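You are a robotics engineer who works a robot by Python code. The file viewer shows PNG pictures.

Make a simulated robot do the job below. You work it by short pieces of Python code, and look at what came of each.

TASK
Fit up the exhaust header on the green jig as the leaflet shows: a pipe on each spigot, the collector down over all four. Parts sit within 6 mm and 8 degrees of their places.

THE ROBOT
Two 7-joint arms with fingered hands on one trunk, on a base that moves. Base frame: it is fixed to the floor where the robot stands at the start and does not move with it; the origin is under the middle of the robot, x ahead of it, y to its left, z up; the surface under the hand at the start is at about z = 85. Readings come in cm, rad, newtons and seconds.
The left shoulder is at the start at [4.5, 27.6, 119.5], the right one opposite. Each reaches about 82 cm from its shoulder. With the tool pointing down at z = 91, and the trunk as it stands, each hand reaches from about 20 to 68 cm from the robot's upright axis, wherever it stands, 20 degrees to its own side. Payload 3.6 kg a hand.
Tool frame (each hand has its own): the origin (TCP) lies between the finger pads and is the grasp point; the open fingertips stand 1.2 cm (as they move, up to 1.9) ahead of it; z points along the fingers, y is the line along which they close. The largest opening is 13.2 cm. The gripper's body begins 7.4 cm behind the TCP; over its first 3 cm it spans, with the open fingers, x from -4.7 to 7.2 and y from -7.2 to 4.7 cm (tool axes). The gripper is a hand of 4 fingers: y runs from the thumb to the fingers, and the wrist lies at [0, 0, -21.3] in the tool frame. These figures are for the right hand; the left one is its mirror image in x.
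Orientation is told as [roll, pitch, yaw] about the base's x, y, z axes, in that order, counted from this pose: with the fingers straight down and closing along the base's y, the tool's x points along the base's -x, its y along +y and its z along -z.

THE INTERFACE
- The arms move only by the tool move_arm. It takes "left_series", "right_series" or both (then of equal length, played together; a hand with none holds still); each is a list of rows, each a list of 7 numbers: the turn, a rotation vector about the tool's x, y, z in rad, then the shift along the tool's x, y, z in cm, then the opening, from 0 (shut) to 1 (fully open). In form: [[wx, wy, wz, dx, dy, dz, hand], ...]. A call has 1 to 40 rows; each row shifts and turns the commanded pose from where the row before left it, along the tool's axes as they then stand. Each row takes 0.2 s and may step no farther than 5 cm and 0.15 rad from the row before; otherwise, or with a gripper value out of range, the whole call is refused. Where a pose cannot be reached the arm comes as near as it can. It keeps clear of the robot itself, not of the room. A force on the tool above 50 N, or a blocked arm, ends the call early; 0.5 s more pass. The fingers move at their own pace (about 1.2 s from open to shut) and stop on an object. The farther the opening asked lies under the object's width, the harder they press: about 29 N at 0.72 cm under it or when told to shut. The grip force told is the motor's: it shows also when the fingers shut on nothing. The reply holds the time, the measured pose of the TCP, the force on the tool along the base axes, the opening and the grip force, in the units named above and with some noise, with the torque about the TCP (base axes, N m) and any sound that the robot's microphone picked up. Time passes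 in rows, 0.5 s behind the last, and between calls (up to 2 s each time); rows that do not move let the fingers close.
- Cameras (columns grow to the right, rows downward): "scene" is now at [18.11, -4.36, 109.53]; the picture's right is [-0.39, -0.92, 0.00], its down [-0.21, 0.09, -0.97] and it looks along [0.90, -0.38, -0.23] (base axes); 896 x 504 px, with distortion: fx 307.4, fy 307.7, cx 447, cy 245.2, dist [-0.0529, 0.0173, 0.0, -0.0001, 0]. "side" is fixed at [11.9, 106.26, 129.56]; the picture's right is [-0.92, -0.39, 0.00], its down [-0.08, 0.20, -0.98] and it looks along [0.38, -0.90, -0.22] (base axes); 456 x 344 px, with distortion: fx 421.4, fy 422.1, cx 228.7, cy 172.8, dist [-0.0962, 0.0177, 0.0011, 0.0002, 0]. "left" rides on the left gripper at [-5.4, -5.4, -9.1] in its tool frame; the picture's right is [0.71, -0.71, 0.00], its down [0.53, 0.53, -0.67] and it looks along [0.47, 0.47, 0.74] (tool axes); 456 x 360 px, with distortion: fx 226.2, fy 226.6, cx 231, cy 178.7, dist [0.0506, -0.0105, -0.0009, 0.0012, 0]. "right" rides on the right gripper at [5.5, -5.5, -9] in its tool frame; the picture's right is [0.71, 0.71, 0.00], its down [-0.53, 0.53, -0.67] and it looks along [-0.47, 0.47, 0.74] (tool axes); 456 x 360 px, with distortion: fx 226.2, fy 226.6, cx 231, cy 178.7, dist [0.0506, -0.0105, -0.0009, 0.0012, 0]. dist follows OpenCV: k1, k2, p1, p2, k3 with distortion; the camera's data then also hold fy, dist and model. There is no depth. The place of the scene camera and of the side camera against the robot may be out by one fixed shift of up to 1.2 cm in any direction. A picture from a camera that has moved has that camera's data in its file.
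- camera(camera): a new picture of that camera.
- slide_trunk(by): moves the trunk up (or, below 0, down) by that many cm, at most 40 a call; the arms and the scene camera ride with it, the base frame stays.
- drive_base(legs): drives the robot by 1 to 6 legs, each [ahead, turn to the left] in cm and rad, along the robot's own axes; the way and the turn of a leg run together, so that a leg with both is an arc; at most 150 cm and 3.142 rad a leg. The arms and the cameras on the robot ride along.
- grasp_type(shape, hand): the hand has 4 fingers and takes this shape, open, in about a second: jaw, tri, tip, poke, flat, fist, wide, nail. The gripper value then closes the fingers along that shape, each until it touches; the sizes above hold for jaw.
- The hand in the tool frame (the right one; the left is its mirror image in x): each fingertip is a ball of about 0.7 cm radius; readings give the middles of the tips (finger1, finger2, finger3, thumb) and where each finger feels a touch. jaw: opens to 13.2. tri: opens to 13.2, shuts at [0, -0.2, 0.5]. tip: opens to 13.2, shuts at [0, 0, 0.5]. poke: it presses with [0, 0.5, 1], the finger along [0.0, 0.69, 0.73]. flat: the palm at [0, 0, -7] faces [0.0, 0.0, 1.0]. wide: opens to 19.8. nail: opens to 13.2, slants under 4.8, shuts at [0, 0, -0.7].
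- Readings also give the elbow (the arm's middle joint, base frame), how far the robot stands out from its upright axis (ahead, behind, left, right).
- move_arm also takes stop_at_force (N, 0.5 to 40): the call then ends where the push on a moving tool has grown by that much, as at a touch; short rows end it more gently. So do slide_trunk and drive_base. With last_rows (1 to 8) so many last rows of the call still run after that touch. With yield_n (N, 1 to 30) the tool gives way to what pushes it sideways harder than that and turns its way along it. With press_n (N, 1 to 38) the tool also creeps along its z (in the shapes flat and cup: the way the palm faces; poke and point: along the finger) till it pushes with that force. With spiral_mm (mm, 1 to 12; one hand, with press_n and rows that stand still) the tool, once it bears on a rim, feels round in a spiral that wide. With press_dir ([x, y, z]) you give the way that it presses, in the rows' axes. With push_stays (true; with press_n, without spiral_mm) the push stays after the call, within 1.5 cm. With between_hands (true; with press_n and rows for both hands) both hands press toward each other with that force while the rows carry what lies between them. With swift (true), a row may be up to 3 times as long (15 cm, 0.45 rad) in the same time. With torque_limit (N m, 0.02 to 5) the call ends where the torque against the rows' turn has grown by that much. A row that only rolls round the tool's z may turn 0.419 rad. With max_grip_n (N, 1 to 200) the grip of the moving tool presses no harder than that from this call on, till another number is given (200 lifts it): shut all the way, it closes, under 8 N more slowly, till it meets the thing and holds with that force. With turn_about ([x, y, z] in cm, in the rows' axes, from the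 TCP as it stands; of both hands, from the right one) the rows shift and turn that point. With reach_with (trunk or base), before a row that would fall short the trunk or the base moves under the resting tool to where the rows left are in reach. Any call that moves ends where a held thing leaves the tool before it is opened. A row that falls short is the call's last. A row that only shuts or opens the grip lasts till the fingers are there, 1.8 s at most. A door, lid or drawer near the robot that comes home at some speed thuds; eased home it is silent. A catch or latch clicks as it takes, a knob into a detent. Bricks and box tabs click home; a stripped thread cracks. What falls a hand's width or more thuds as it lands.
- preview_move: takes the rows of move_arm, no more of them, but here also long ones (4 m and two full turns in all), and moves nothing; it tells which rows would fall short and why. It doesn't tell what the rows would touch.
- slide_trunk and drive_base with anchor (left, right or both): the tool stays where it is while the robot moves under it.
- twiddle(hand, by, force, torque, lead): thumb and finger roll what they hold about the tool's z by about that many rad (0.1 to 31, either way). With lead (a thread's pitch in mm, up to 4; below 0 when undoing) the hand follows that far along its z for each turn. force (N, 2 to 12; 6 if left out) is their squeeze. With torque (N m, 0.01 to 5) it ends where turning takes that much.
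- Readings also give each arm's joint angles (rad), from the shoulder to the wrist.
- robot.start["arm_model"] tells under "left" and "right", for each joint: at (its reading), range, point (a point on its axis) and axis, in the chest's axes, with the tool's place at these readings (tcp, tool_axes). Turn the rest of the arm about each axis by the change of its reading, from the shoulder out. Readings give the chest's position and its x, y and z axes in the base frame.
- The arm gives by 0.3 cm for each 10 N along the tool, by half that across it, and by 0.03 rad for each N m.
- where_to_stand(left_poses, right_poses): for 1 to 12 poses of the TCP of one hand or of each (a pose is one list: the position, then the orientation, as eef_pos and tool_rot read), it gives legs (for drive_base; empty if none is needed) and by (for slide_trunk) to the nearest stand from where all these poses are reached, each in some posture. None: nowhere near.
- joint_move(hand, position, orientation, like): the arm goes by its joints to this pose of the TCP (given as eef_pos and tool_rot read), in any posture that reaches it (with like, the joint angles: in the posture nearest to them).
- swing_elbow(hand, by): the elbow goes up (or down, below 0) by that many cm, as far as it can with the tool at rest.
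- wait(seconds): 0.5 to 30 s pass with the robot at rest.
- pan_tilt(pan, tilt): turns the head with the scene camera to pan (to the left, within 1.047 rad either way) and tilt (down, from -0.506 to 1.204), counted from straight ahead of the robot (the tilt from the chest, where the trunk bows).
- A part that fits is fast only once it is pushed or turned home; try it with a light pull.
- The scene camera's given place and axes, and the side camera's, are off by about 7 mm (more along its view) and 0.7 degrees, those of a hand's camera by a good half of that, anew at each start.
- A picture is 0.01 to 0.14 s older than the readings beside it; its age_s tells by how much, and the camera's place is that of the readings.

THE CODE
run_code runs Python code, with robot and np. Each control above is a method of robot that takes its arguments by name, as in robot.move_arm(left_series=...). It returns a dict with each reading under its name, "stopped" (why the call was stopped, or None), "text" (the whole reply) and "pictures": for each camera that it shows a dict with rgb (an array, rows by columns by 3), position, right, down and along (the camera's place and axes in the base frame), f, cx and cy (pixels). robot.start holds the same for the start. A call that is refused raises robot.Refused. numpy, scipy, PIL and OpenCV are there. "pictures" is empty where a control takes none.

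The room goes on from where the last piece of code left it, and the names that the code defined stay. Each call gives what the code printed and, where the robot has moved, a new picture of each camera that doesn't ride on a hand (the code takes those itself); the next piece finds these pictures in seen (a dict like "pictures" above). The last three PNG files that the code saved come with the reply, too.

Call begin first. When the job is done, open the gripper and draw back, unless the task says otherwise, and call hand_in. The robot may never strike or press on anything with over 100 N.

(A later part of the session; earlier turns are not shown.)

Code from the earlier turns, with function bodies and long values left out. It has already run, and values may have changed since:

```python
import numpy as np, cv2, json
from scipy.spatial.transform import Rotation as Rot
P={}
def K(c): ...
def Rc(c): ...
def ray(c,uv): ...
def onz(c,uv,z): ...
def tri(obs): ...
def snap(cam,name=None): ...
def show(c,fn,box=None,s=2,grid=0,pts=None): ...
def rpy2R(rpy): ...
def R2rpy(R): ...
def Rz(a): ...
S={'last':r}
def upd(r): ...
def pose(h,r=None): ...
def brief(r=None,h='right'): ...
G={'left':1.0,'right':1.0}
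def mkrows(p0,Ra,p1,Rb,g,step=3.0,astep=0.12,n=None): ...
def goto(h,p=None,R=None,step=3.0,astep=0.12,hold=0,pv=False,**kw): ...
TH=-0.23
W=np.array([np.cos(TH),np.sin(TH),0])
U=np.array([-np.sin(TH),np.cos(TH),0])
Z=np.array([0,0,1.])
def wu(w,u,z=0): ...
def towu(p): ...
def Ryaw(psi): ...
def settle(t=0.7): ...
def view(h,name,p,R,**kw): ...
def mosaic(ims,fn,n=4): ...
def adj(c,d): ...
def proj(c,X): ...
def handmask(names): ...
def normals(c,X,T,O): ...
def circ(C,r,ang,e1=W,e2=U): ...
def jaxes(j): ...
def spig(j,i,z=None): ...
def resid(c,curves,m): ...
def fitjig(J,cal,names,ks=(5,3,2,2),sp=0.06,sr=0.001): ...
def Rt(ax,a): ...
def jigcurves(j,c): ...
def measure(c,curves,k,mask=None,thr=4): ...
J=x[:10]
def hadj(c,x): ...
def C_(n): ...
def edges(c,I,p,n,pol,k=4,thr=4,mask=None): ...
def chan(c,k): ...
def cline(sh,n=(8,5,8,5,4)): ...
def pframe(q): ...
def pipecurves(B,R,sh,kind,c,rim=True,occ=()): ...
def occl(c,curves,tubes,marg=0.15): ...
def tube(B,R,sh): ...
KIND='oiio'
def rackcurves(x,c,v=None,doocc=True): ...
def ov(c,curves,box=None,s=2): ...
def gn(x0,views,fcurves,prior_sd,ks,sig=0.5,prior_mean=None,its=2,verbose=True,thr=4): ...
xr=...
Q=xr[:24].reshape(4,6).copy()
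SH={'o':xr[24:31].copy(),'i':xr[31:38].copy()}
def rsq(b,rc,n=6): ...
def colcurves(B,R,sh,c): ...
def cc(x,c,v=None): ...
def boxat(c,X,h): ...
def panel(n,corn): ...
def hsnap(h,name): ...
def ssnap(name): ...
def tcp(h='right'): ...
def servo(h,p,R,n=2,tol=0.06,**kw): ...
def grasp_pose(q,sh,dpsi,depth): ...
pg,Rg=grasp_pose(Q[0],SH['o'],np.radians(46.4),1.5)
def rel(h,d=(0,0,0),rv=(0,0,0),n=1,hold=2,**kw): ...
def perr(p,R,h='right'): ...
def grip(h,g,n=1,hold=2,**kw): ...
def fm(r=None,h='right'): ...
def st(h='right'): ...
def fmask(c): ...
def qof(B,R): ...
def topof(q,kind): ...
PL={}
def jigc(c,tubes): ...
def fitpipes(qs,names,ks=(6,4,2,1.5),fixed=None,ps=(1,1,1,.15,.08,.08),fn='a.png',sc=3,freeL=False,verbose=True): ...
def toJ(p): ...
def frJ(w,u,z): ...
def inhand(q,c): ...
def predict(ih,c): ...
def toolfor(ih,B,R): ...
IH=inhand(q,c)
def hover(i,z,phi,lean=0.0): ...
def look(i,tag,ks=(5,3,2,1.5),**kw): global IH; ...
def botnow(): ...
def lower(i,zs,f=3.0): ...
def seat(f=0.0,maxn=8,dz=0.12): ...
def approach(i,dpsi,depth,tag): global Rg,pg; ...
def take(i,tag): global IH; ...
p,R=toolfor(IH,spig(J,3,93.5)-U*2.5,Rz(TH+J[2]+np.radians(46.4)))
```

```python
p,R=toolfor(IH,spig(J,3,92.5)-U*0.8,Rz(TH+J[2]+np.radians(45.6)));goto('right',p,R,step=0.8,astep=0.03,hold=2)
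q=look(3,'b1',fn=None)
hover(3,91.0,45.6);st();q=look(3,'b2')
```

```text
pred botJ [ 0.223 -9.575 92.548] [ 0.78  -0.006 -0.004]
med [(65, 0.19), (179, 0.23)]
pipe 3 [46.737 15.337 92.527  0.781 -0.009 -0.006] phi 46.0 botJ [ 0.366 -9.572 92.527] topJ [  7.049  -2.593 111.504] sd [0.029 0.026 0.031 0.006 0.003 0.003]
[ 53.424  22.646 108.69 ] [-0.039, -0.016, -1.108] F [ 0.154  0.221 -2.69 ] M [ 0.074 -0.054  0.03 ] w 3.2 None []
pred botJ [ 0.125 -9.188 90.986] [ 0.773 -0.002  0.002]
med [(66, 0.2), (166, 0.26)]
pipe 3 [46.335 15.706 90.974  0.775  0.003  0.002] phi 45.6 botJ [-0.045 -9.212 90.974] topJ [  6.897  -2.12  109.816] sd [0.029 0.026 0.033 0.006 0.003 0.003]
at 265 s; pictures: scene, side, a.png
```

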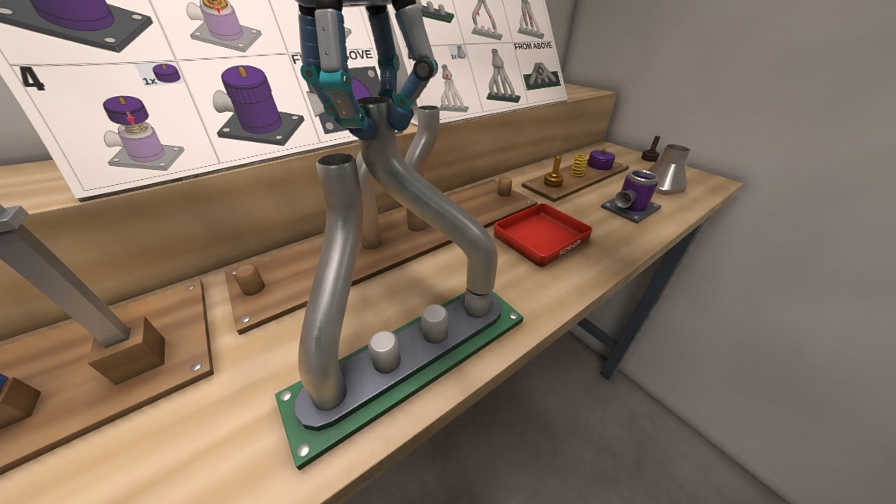

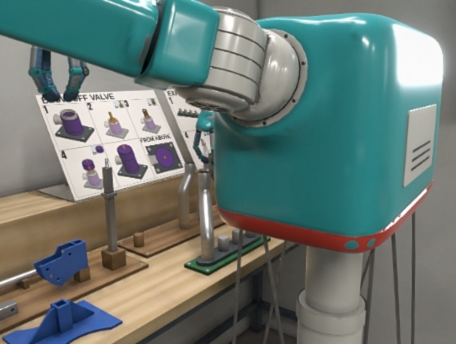

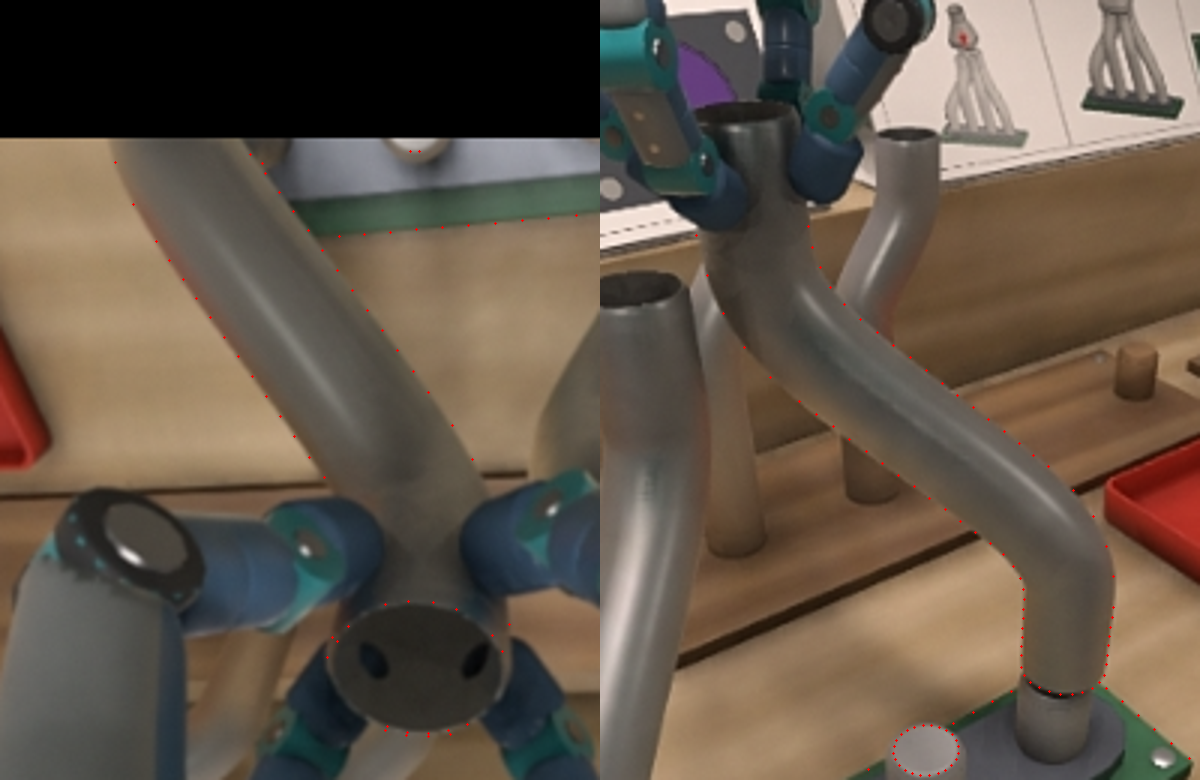

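```python
lower(3,[90.75,90.0,89.3,88.6]);q=look(3,'b3')
r=S['last'];p0,Ra=tcp();tips=p0+np.array(r['right_fingertips'])@Ra.T;print(toJ(tips),toJ(topof(PL[0],'o')))
```

```text
bot [-0.038 -8.937 90.719] [ 53.28  22.91 108.49] [-0.039, -0.016, -1.108] F [-0.178  0.277 -2.59 ] M [ 0.086 -0.103  0.01 ] w 3.2 None []
bot [-0.147 -8.996 90.104] [ 53.304  22.854 107.88 ] [-0.039, -0.016, -1.108] F [ 0.162  0.449 -2.25 ] M [ 0.089 -0.03  -0.03 ] w 3.2 None []
bot [ 0.024 -8.916 89.404] [ 53.429  22.976 107.21 ] [-0.039, -0.016, -1.108] F [ 0.012 -0.007 -2.72 ] M [ 0.108 -0.108  0.   ] w 3.21 None []
bot [-0.052 -8.982 88.445] [ 53.387  22.894 106.17 ] [-0.039, -0.015, -1.108] F [ 0.047  0.237 -2.31 ] M [ 0.11  -0.077  0.   ] w 3.19 None []
pred botJ [-0.052 -8.982 88.445] [0.775 0.003 0.002]
med [(67, 0.24), (165, 0.25)]
pipe 3 [46.367 15.975 88.49   0.777  0.003 -0.004] phi 45.7 botJ [-0.018 -8.942 88.49 ] topJ [  6.921  -1.96  107.375] sd [0.028 0.023 0.032 0.006 0.003 0.003]
[[  5.613  -0.522 105.92 ]
 [  8.316  -0.774 105.826]
 [  8.053  -3.383 105.958]
 [  5.329  -3.191 105.904]] [  6.942   1.737 105.738]
at 272 s; pictures: scene, side, a.png
```

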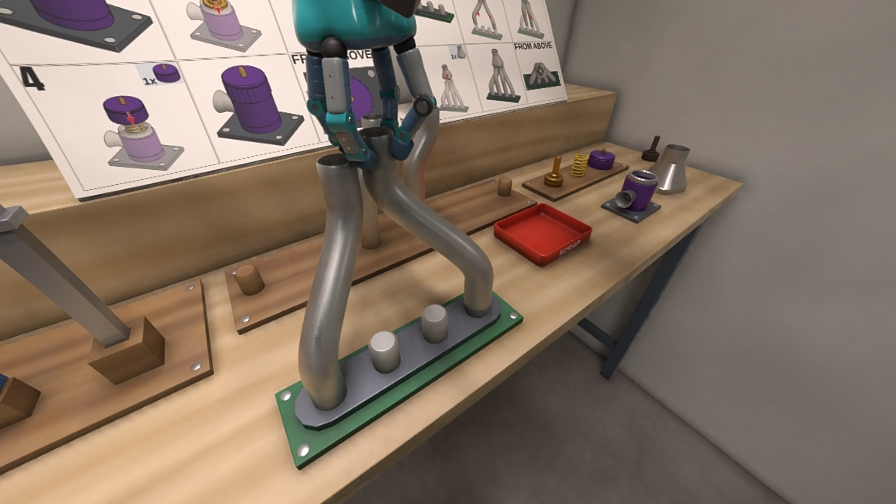

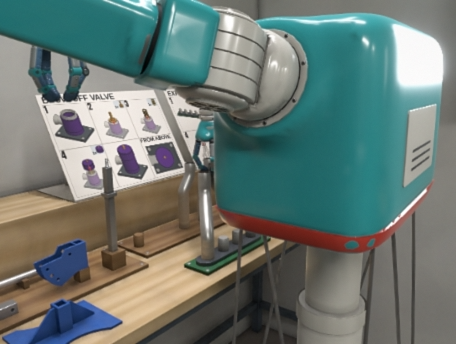

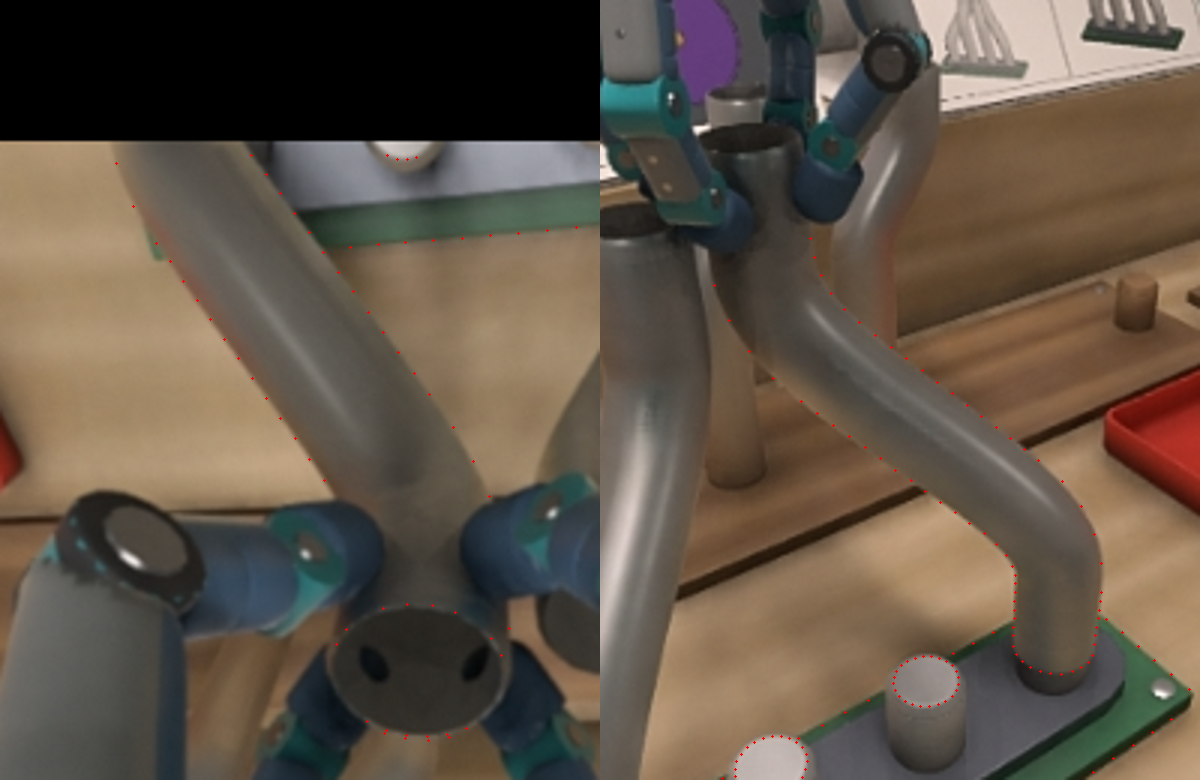

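```python
lower(3,[88.0,87.6,87.25],f=2.5)
seat(-1.0,maxn=5,dz=0.1)
c=hsnap('right','b4');ssnap('b4s')
o=fitpipes({3:predict(IH,c),0:PL[0]},['b4','b4s'],ks=(5,3,2,1.5))
```

```text
bot [ 0.118 -9.031 88.08 ] [ 53.544  22.746 105.76 ] [-0.039, -0.015, -1.108] F [-0.027  0.333 -2.33 ] M [ 0.13  -0.072 -0.04 ] w 3.18 None []
bot [ 0.094 -9.017 87.645] [ 53.519  22.853 105.33 ] [-0.039, -0.015, -1.108] F [ 0.162  0.274 -2.49 ] M [ 0.128 -0.063 -0.03 ] w 3.18 None []
bot [ 0.083 -8.932 87.144] [ 53.455  22.91  104.82 ] [-0.039, -0.016, -1.108] F [-0.28   0.232 -2.39 ] M [ 0.072 -0.045 -0.01 ] w 3.18 None []
bot [ 0.019 -9.026 87.104] [ 53.435  22.864 104.75 ] [-0.039, -0.016, -1.108] F [ 0.055 -0.192 -2.15 ] M [ 0.113 -0.087  0.01 ] w 3.18 None []
bot [ 0.104 -8.854 87.074] [ 53.482  22.926 104.74 ] [-0.039, -0.016, -1.108] F [ 0.257 -0.001 -1.46 ] M [ 0.067 -0.066  0.   ] w 3.18 None []
bot [ 0.09  -8.822 87.049] [ 53.475  22.956 104.72 ] [-0.039, -0.016, -1.108] F [1.288 1.164 1.42 ] M [ 0.041 -0.042  0.   ] w 3.18 None []
med [(112, 0.23), (237, 0.23)]
pipe 3 [46.354 15.973 87.028  0.781  0.008  0.001] phi 46.0 botJ [-0.032 -8.945 87.028] topJ [  6.963  -1.827 105.841] sd [0.026 0.019 0.028 0.006 0.003 0.003]
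pipe 0 [46.783 33.911 86.971 -0.837  0.01  -0.004] phi -46.7 botJ [ 0.011  8.999 86.971] topJ [  6.963   1.747 105.749] sd [0.037 0.015 0.042 0.005 0.004 0.003]
at 282 s; pictures: scene, side, a.png
```

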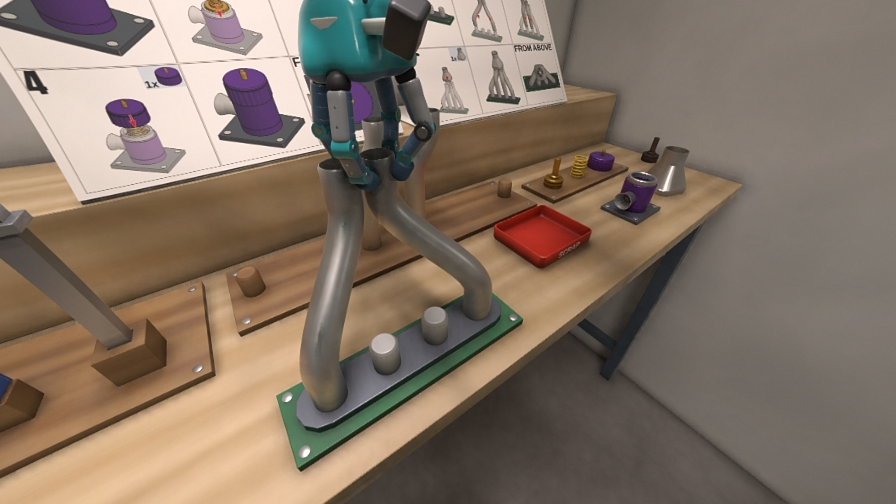

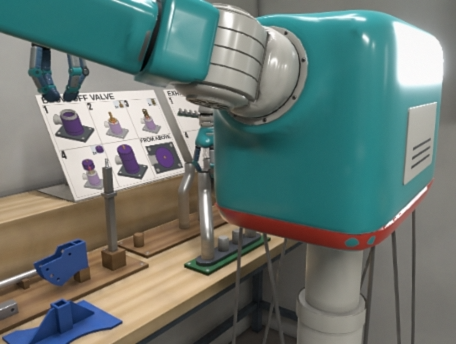

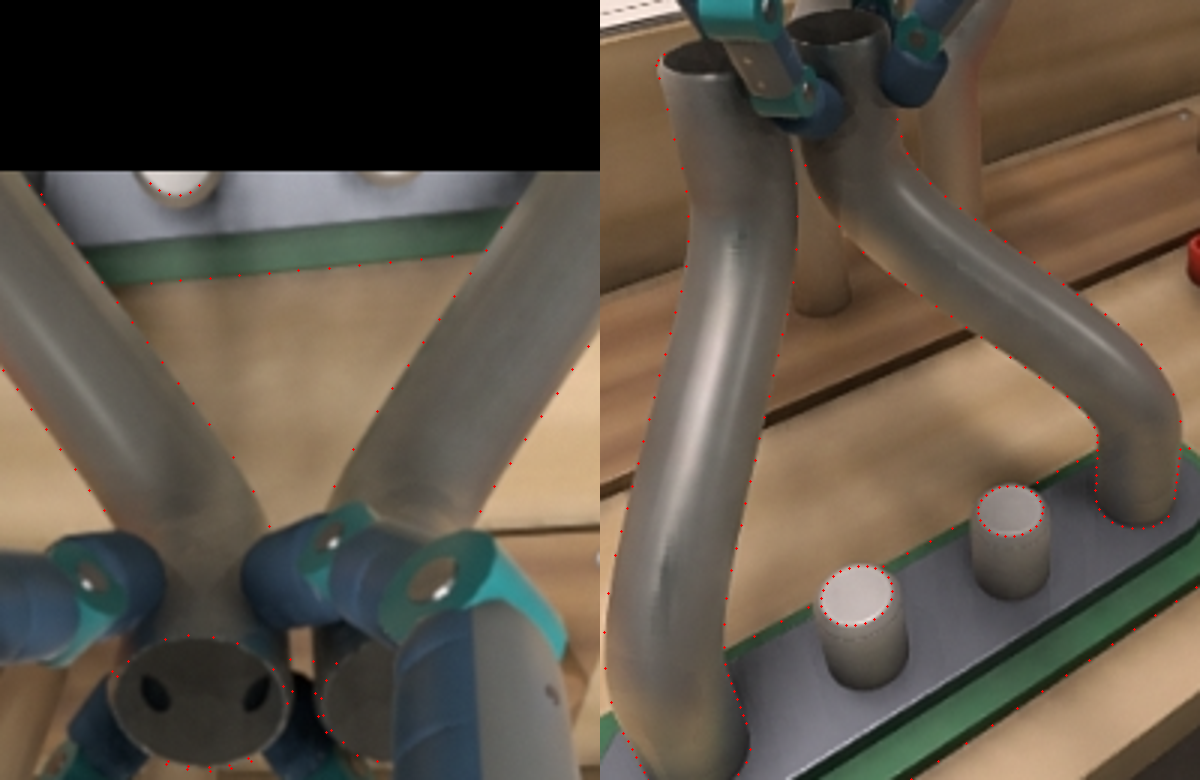

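```python
r=grip('right',0.2,n=2,hold=0);r=grip('right',0.30,n=6,hold=3);st();print(r.get('right_touch'),r['right_fingertips'])
r=rel('right',Z*3,n=6,hold=2,stop_at_force=3);st()
grip('right',0.42)
r=rel('right',Z*4,n=2,hold=4);hsnap('right','b5');ssnap('b5s')
PL.update(fitpipes(o,['b5','b5s'],ks=(6,4,2,1.5)))
```

```text
[ 53.428  22.934 104.72 ] [-0.044, -0.019, -1.108] F [0.81  0.621 0.63 ] M [0.003 0.031 0.   ] w 3.89 None []
[None, [0.24, 1.82, 0.37], None, None] [[2.33, 0.03, 0.43], [-0.01, 2.4, 0.34], [-2.29, 0.01, 0.44], [-0.06, -2.31, 0.33]]
[ 53.33  22.87 107.59] [-0.044, -0.019, -1.108] F [-0.174  0.216 -0.15 ] M [ 0.017  0.014 -0.03 ] w 4.01 None []
med [(134, 0.2), (252, 0.23)]
pipe 3 [46.368 15.944 86.985  0.788  0.011  0.004] phi 46.4 botJ [-0.016 -8.974 86.985] topJ [  6.981  -1.753 105.758] sd [0.028 0.021 0.031 0.006 0.003 0.003]
pipe 0 [46.829 33.922 86.926 -0.833  0.    -0.006] phi -46.5 botJ [ 0.057  9.01  86.926] topJ [  6.853   1.747 105.757] sd [0.037 0.015 0.041 0.005 0.004 0.003]
at 291 s; pictures: scene, side, a.png
```

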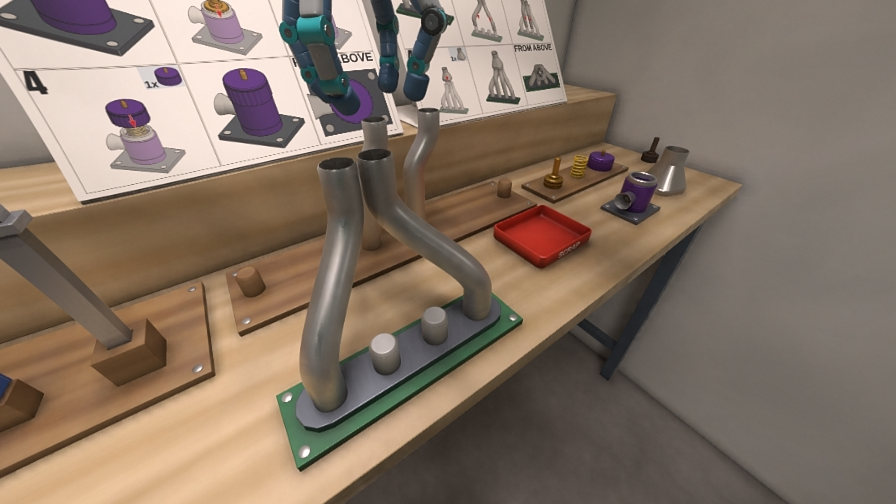

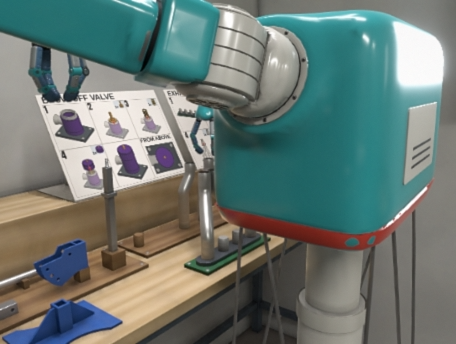

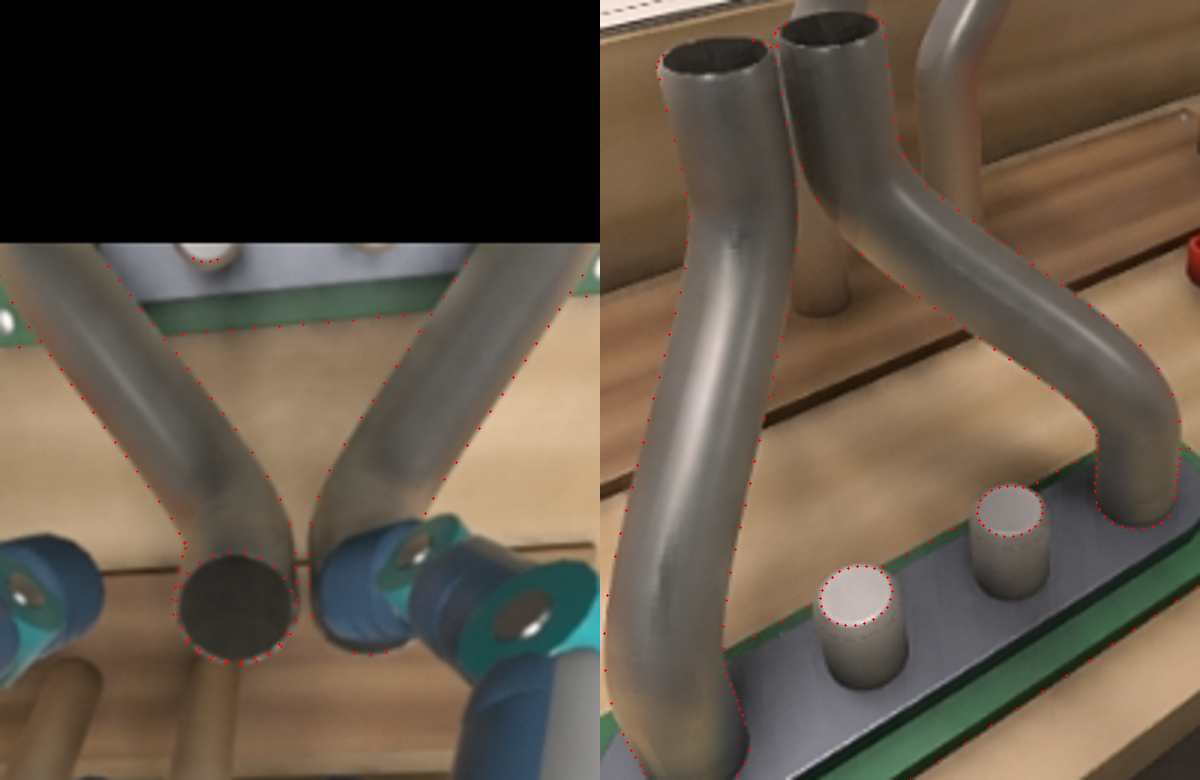

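```python
upd(robot.pan_tilt(pan=-0.5,tilt=0.55))
approach(2,45-20.4,1.15,'g5')
```

```text
[ 67.207   7.882 104.268] [ 0.001 -0.    -1.382]
err [-0.107 -0.115  0.101] [-0.001  0.002 -0.005]
[ 67.138   7.853 108.38 ] [-0.001, -0.001, -1.387] F [ 0.183 -0.08  -0.17 ] M [ 0.009 -0.039 -0.02 ] w 5.67 None []
at 297 s; pictures: scene, side, a.png
```

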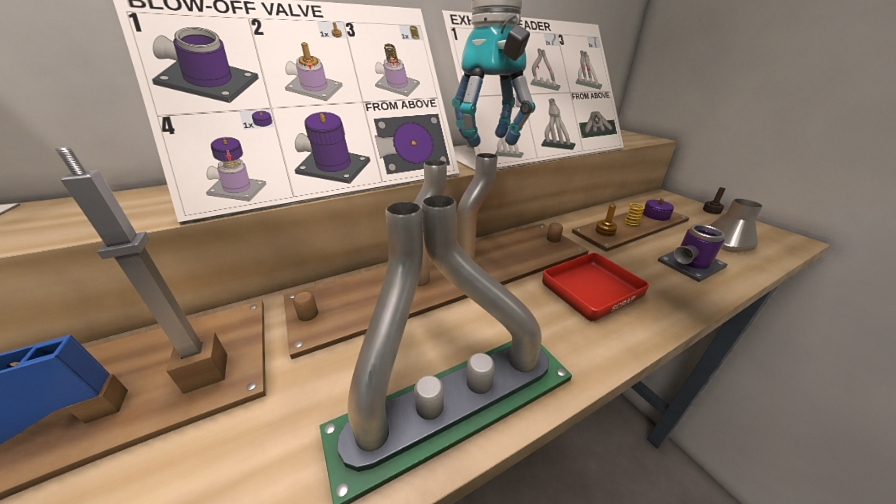

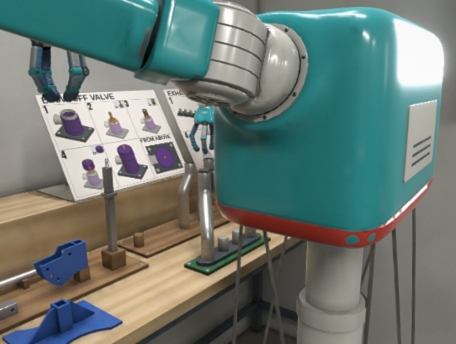

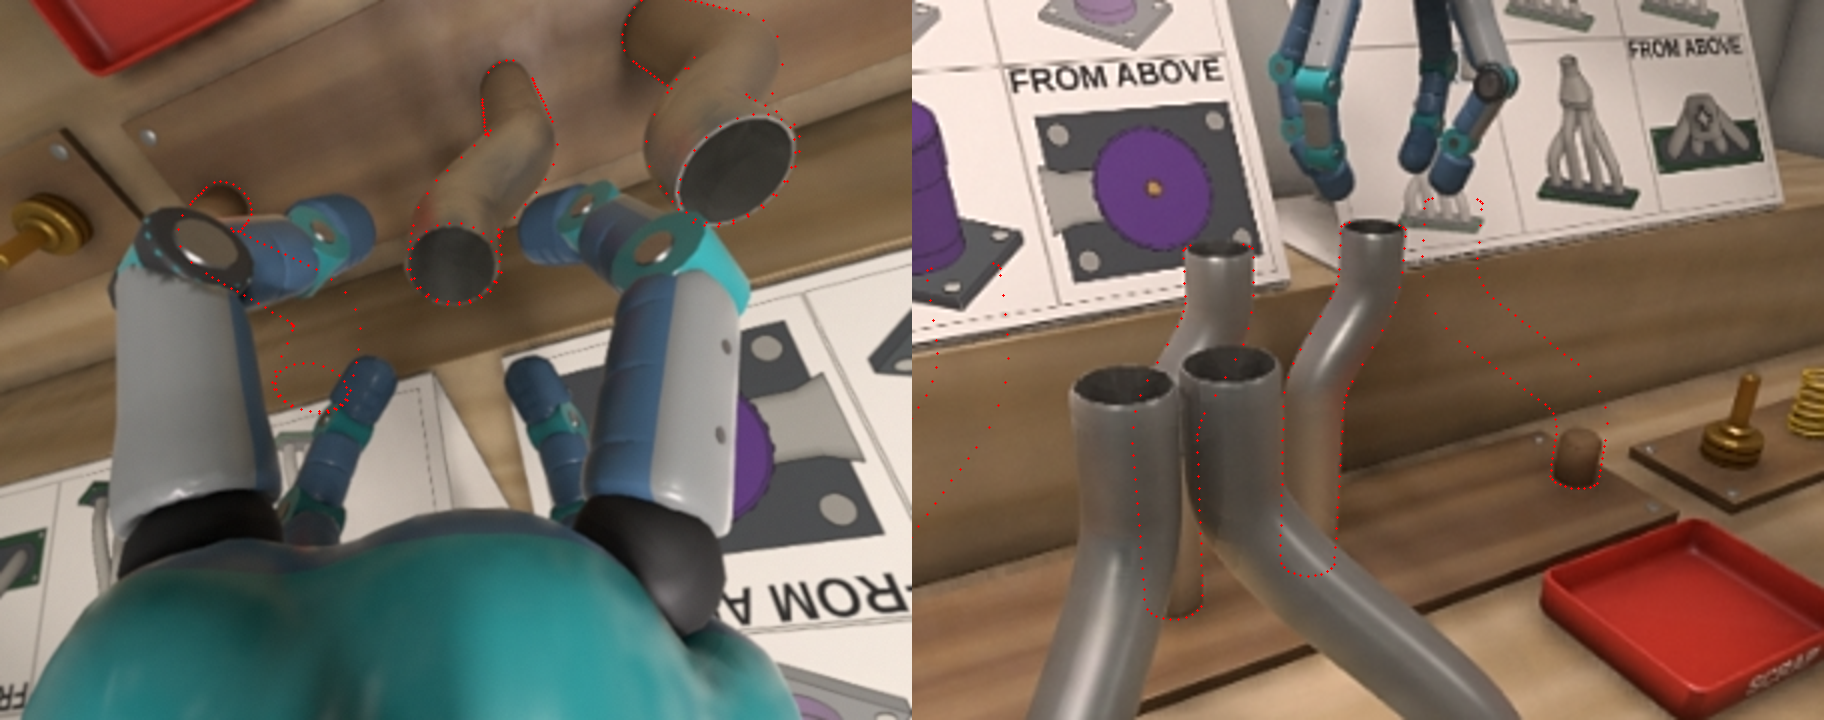

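```python
print(take(2,'g6'))
hsnap('right','g7');show(P['g7'],'a.png')
```

```text
[ 67.375   8.114 104.19 ] [-0.001, -0.001, -1.387] F [ 0.07  -0.035  0.16 ] M [ 0.022 -0.005  0.   ] w 5.67 None []
[-0.115 -0.101  0.081] [-1.43   1.597 -4.662] [21.65, 36.31, 129.0]
[ 67.133   7.872 104.42 ] [-0.001, -0.001, -1.387] F [ 0.003  0.34  -0.06 ] M [-0.008 -0.053 -0.01 ] w 3.37 None []
[[1.86, -0.01, 0.3], [-0.03, 1.91, 0.31], [-1.93, -0.03, 0.3], [0.09, -1.92, 0.28]] [[1.55, 0.05, 0.28], [0.04, 1.67, 0.22], [-1.6, -0.04, 0.29], [0.06, -1.59, 0.28]] 29.4
[ 67.131   7.882 104.8  ] [-0.001, -0.001, -1.387] F [-0.178  0.277 -1.98 ] M [ 0.014 -0.017 -0.02 ] w 3.37 None []
[ 67.028   7.837 106.28 ] [-0.001, -0.001, -1.387] F [-0.276  0.387 -2.15 ] M [ 0.026 -0.025 -0.01 ] w 3.37 None []
[ 67.107   7.897 107.81 ] [0.004, 0.002, -1.378] F [ 0.141  0.187 -2.11 ] M [-0.073  0.004 -0.03 ] w 3.37 None []
[ 66.932   8.072 109.31 ] [0.004, 0.002, -1.378] F [-0.092  0.04  -2.33 ] M [-0.046  0.02  -0.01 ] w 3.37 None []
[ 67.011   7.956 112.55 ] [0.004, 0.002, -1.378] F [ 0.07   0.006 -1.8  ] M [-0.019 -0.005  0.   ] w 3.37 None []
True
at 313 s; pictures: scene, side, a.png
```

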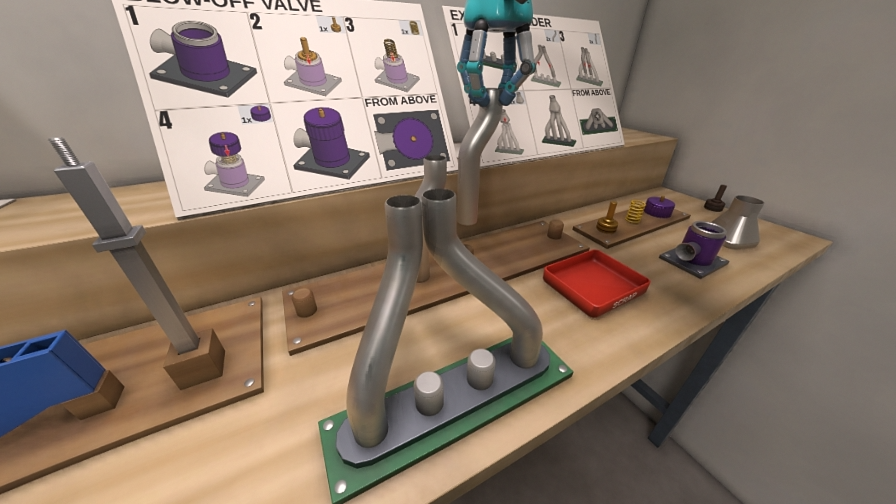

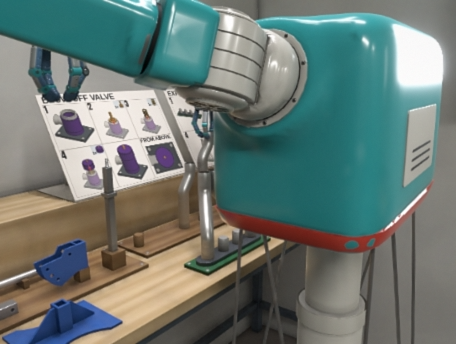

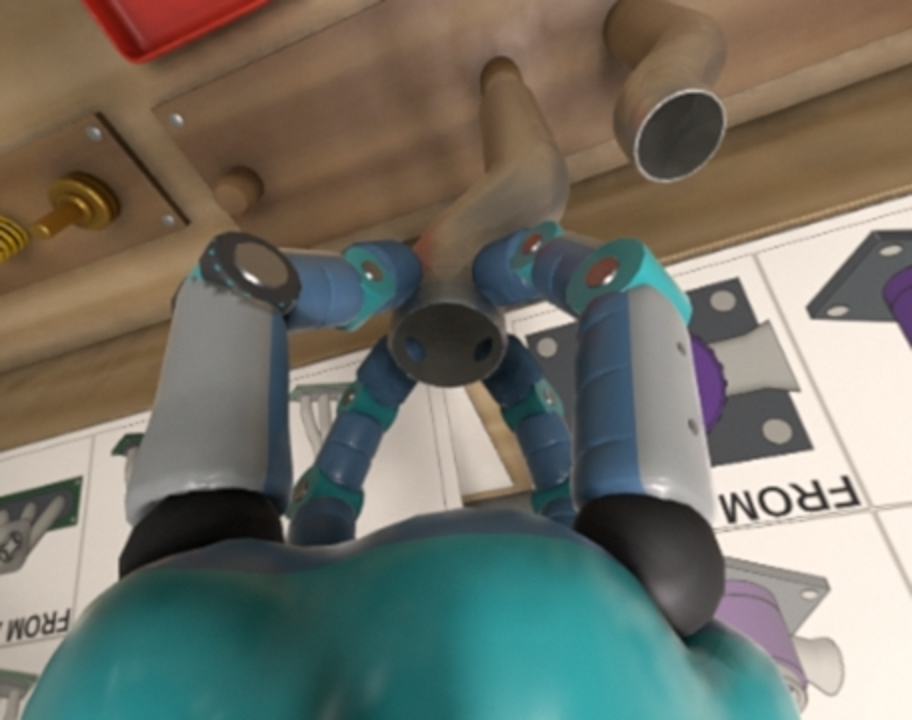

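```python
RACK={1:Q[1]}
def clear(path,kind):
    p0,Ra=pose('right');obs=np.vstack([tube(*pframe(q),SH[KIND[k]]) for k,q in list(PL.items())+list(RACK.items())]);out=[]
    for p1,Rb in path:
        rv=Rot.from_matrix(Ra.T@Rb).as_rotvec();m=1e9
        for s in np.linspace(0,1,25):
            R=Ra@Rot.from_rotvec(rv*s).as_matrix();p=p0+(p1-p0)*s;t=tube(p+R@IH[0],R@IH[1],SH[kind])
            m=min(m,np.linalg.norm(t[:,None]-obs[None],axis=2).min()-3.2)
        out.append(round(m,2));p0,Ra=p1,Rb
    return out
Rf=Rz(TH+J[2]+np.radians(20.4))
pa,Ra_=pose('right')
path=[(wu(60,6,116),Ra_)]+[toolfor(IH,b,Rf) for b in [wu(50,6,99),wu(43.5,8,99),frJ(-3,-3,99),frJ(-1.2,-3,93)]]
print(clear(path,'i'))
if min(clear(path,'i'))>0.8:
    for p,R in path: r=goto('right',p,R,step=1.8,astep=0.09)
    upd(robot.pan_tilt(pan=-0.7,tilt=0.65));settle(0.7);st()
    q=look(2,'c0',ks=(10,6,4,2,1.5));print(IH)
```

```text
[np.float64(2.01), np.float64(6.97), np.float64(8.07), np.float64(3.55), np.float64(1.82)]
[ 48.123  23.048 111.24 ] [-0.006, -0.002, 0.528] F [ 0.109  0.015 -2.35 ] M [ 0.043 -0.052 -0.01 ] w 3.37 None []
pred botJ [-1.39  -2.833 92.881] [ 0.333 -0.004  0.002]
med [(69, 0.18), (136, 0.21)]
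pipe 2 [45.364 22.301 93.068  0.247 -0.014  0.005] phi 15.4 botJ [-1.157 -2.64  93.068] topJ [  1.562  -1.725 112.022] sd [0.019 0.02  0.026 0.01  0.001 0.002]
(array([ 2.561,  1.394, 18.187]), array([[-0.872, -0.489,  0.005],
       [-0.489,  0.872,  0.008],
       [-0.008,  0.004, -1.   ]]))
at 325 s; pictures: scene, side, a.png
```

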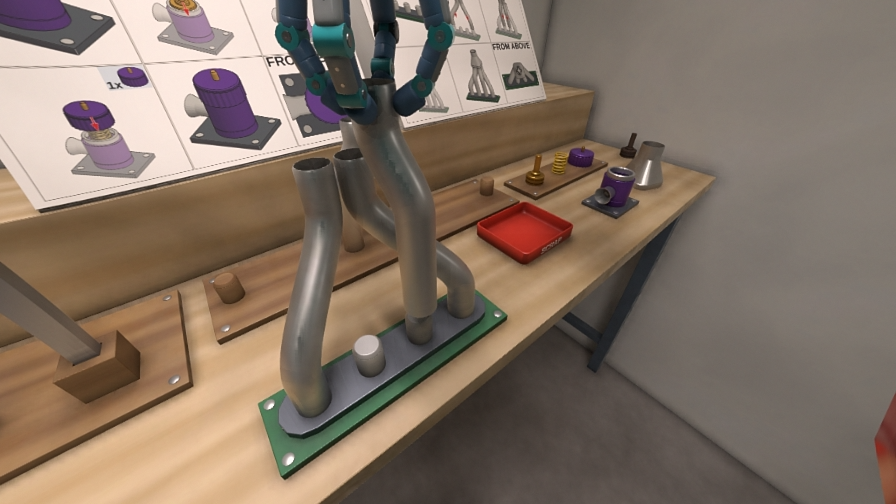

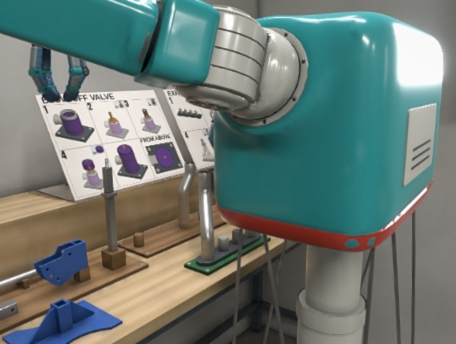

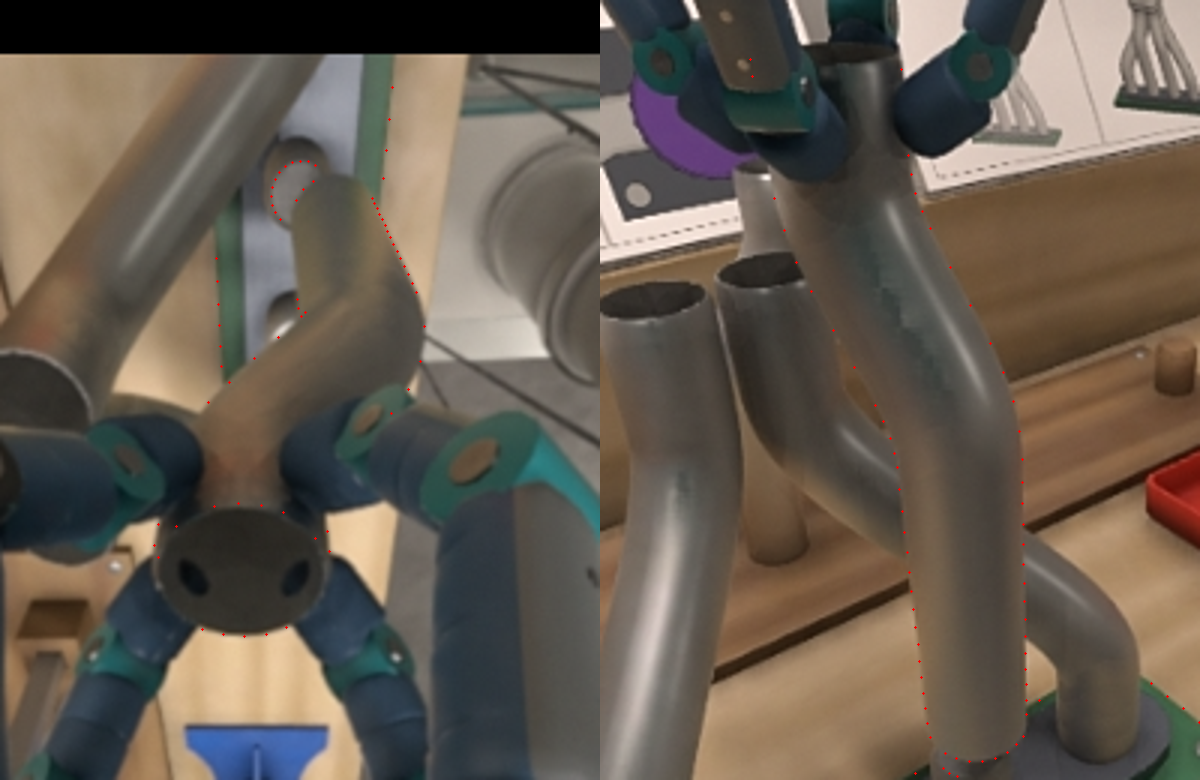

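```python
hover(2,91.1,20.4);st();q=look(2,'c1');print(IH)
```

```text
[ 49.388  22.82  109.44 ] [0.006, 0.002, 0.616] F [-0.164  0.085 -2.17 ] M [ 0.024 -0.015 -0.02 ] w 3.37 None []
pred botJ [ 0.034 -2.966 91.291] [ 0.335 -0.003 -0.001]
med [(51, 0.19), (136, 0.22)]
pipe 2 [46.498 21.939 91.32   0.332 -0.002 -0.001] phi 20.3 botJ [-0.016 -2.977 91.32 ] topJ [  2.862  -1.924 110.244] sd [0.022 0.022 0.028 0.011 0.002 0.002]
(array([ 2.602,  1.425, 18.159]), array([[-0.871, -0.492,  0.004],
       [-0.492,  0.871,  0.007],
       [-0.007,  0.004, -1.   ]]))
at 327 s; pictures: scene, side, a.png
```

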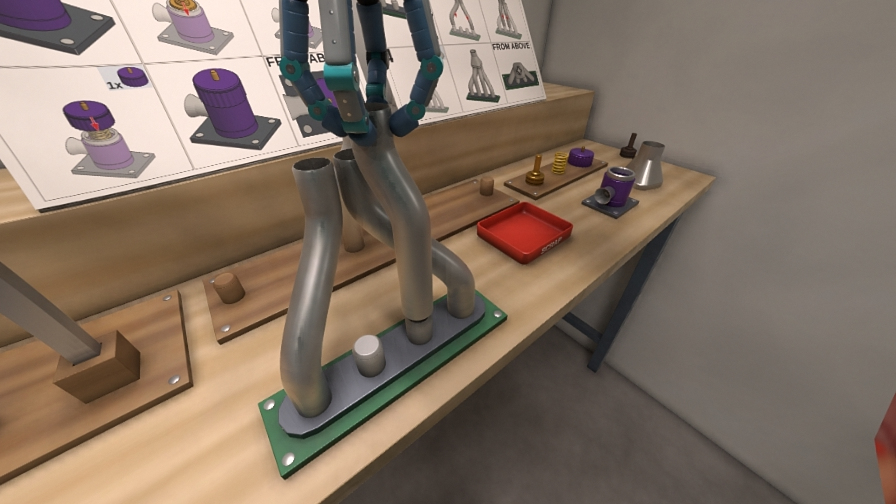

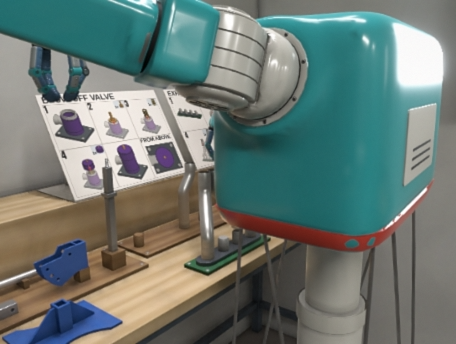

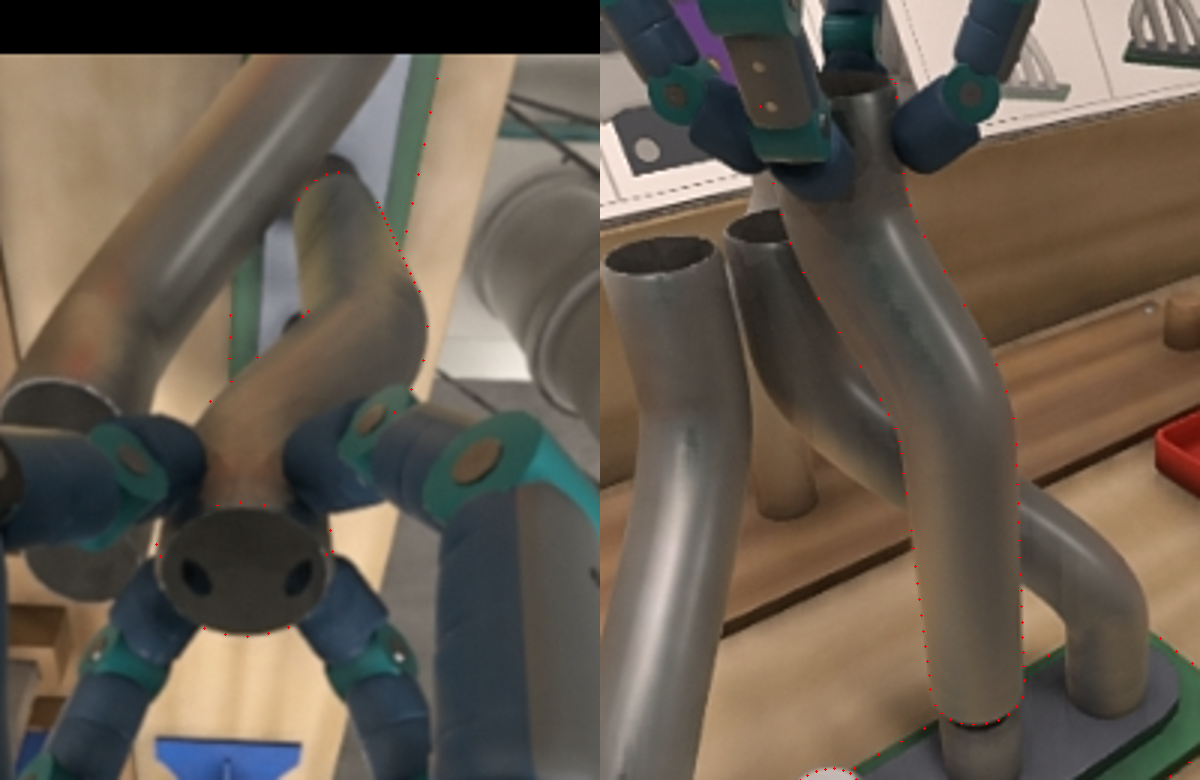

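```python
lower(2,[90.7,90.0,89.3,88.5,87.9],f=2.5)
c=hsnap('right','c2');ssnap('c2s')
o=fitpipes({2:predict(IH,c),0:PL[0],3:PL[3]},['c2','c2s'],ks=(4,3,2,1.5))
r=S['last'];p0,Ra=tcp();print(toJ(p0+np.array(r['right_fingertips'])@Ra.T),r.get('right_touch'))
```

```text
bot [ 0.095 -3.047 90.465] [ 49.539  22.835 108.58 ] [0.006, 0.002, 0.616] F [ 0.08  -0.033 -2.09 ] M [ 0.029 -0.034  0.03 ] w 3.37 None []
bot [ 0.023 -3.05  90.1  ] [ 49.514  22.809 108.2  ] [0.006, 0.002, 0.616] F [-0.19  -0.065 -2.27 ] M [ 0.026 -0.025 -0.01 ] w 3.37 None []
bot [-0.051 -2.981 89.42 ] [ 49.333  22.838 107.56 ] [0.006, 0.002, 0.616] F [-0.004 -0.422 -2.35 ] M [ 0.026 -0.066 -0.05 ] w 3.38 None []
bot [ 0.011 -3.104 88.315] [ 49.468  22.829 106.41 ] [0.006, 0.002, 0.616] F [ 0.145 -0.007 -2.4  ] M [-0.013 -0.075  0.01 ] w 3.38 None []
bot [-0.043 -3.093 87.89 ] [ 49.294  22.696 105.97 ] [0.006, 0.002, 0.616] F [-0.022 -0.036 -2.14 ] M [ 0.031 -0.044  0.01 ] w 3.38 None []
med [(84, 0.22), (255, 0.2)]
pipe 2 [46.536 21.915 87.867  0.347 -0.004 -0.007] phi 21.1 botJ [ 0.022 -3.    87.867] topJ [  2.843  -2.02  106.803] sd [0.025 0.024 0.029 0.013 0.002 0.003]
pipe 0 [46.757 33.909 87.03  -0.836  0.009 -0.005] phi -46.7 botJ [-0.014  8.995 87.03 ] topJ [  6.919   1.736 105.812] sd [0.046 0.016 0.054 0.006 0.007 0.004]
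pipe 3 [46.392 15.924 86.968  0.788  0.006  0.006] phi 46.4 botJ [ 0.007 -8.993 86.968] topJ [  6.909  -1.736 105.762] sd [0.026 0.027 0.03  0.007 0.003 0.004]
[[  1.636  -3.497 105.739]
 [  1.394  -0.813 105.736]
 [  4.103  -0.619 105.731]
 [  4.238  -3.382 105.744]] [[1.41, -0.03, 0.28], [0.0, 1.66, 0.27], [-1.58, 0.04, 0.33], [-0.05, -1.63, 0.31]]
at 337 s; pictures: scene, side, a.png
```

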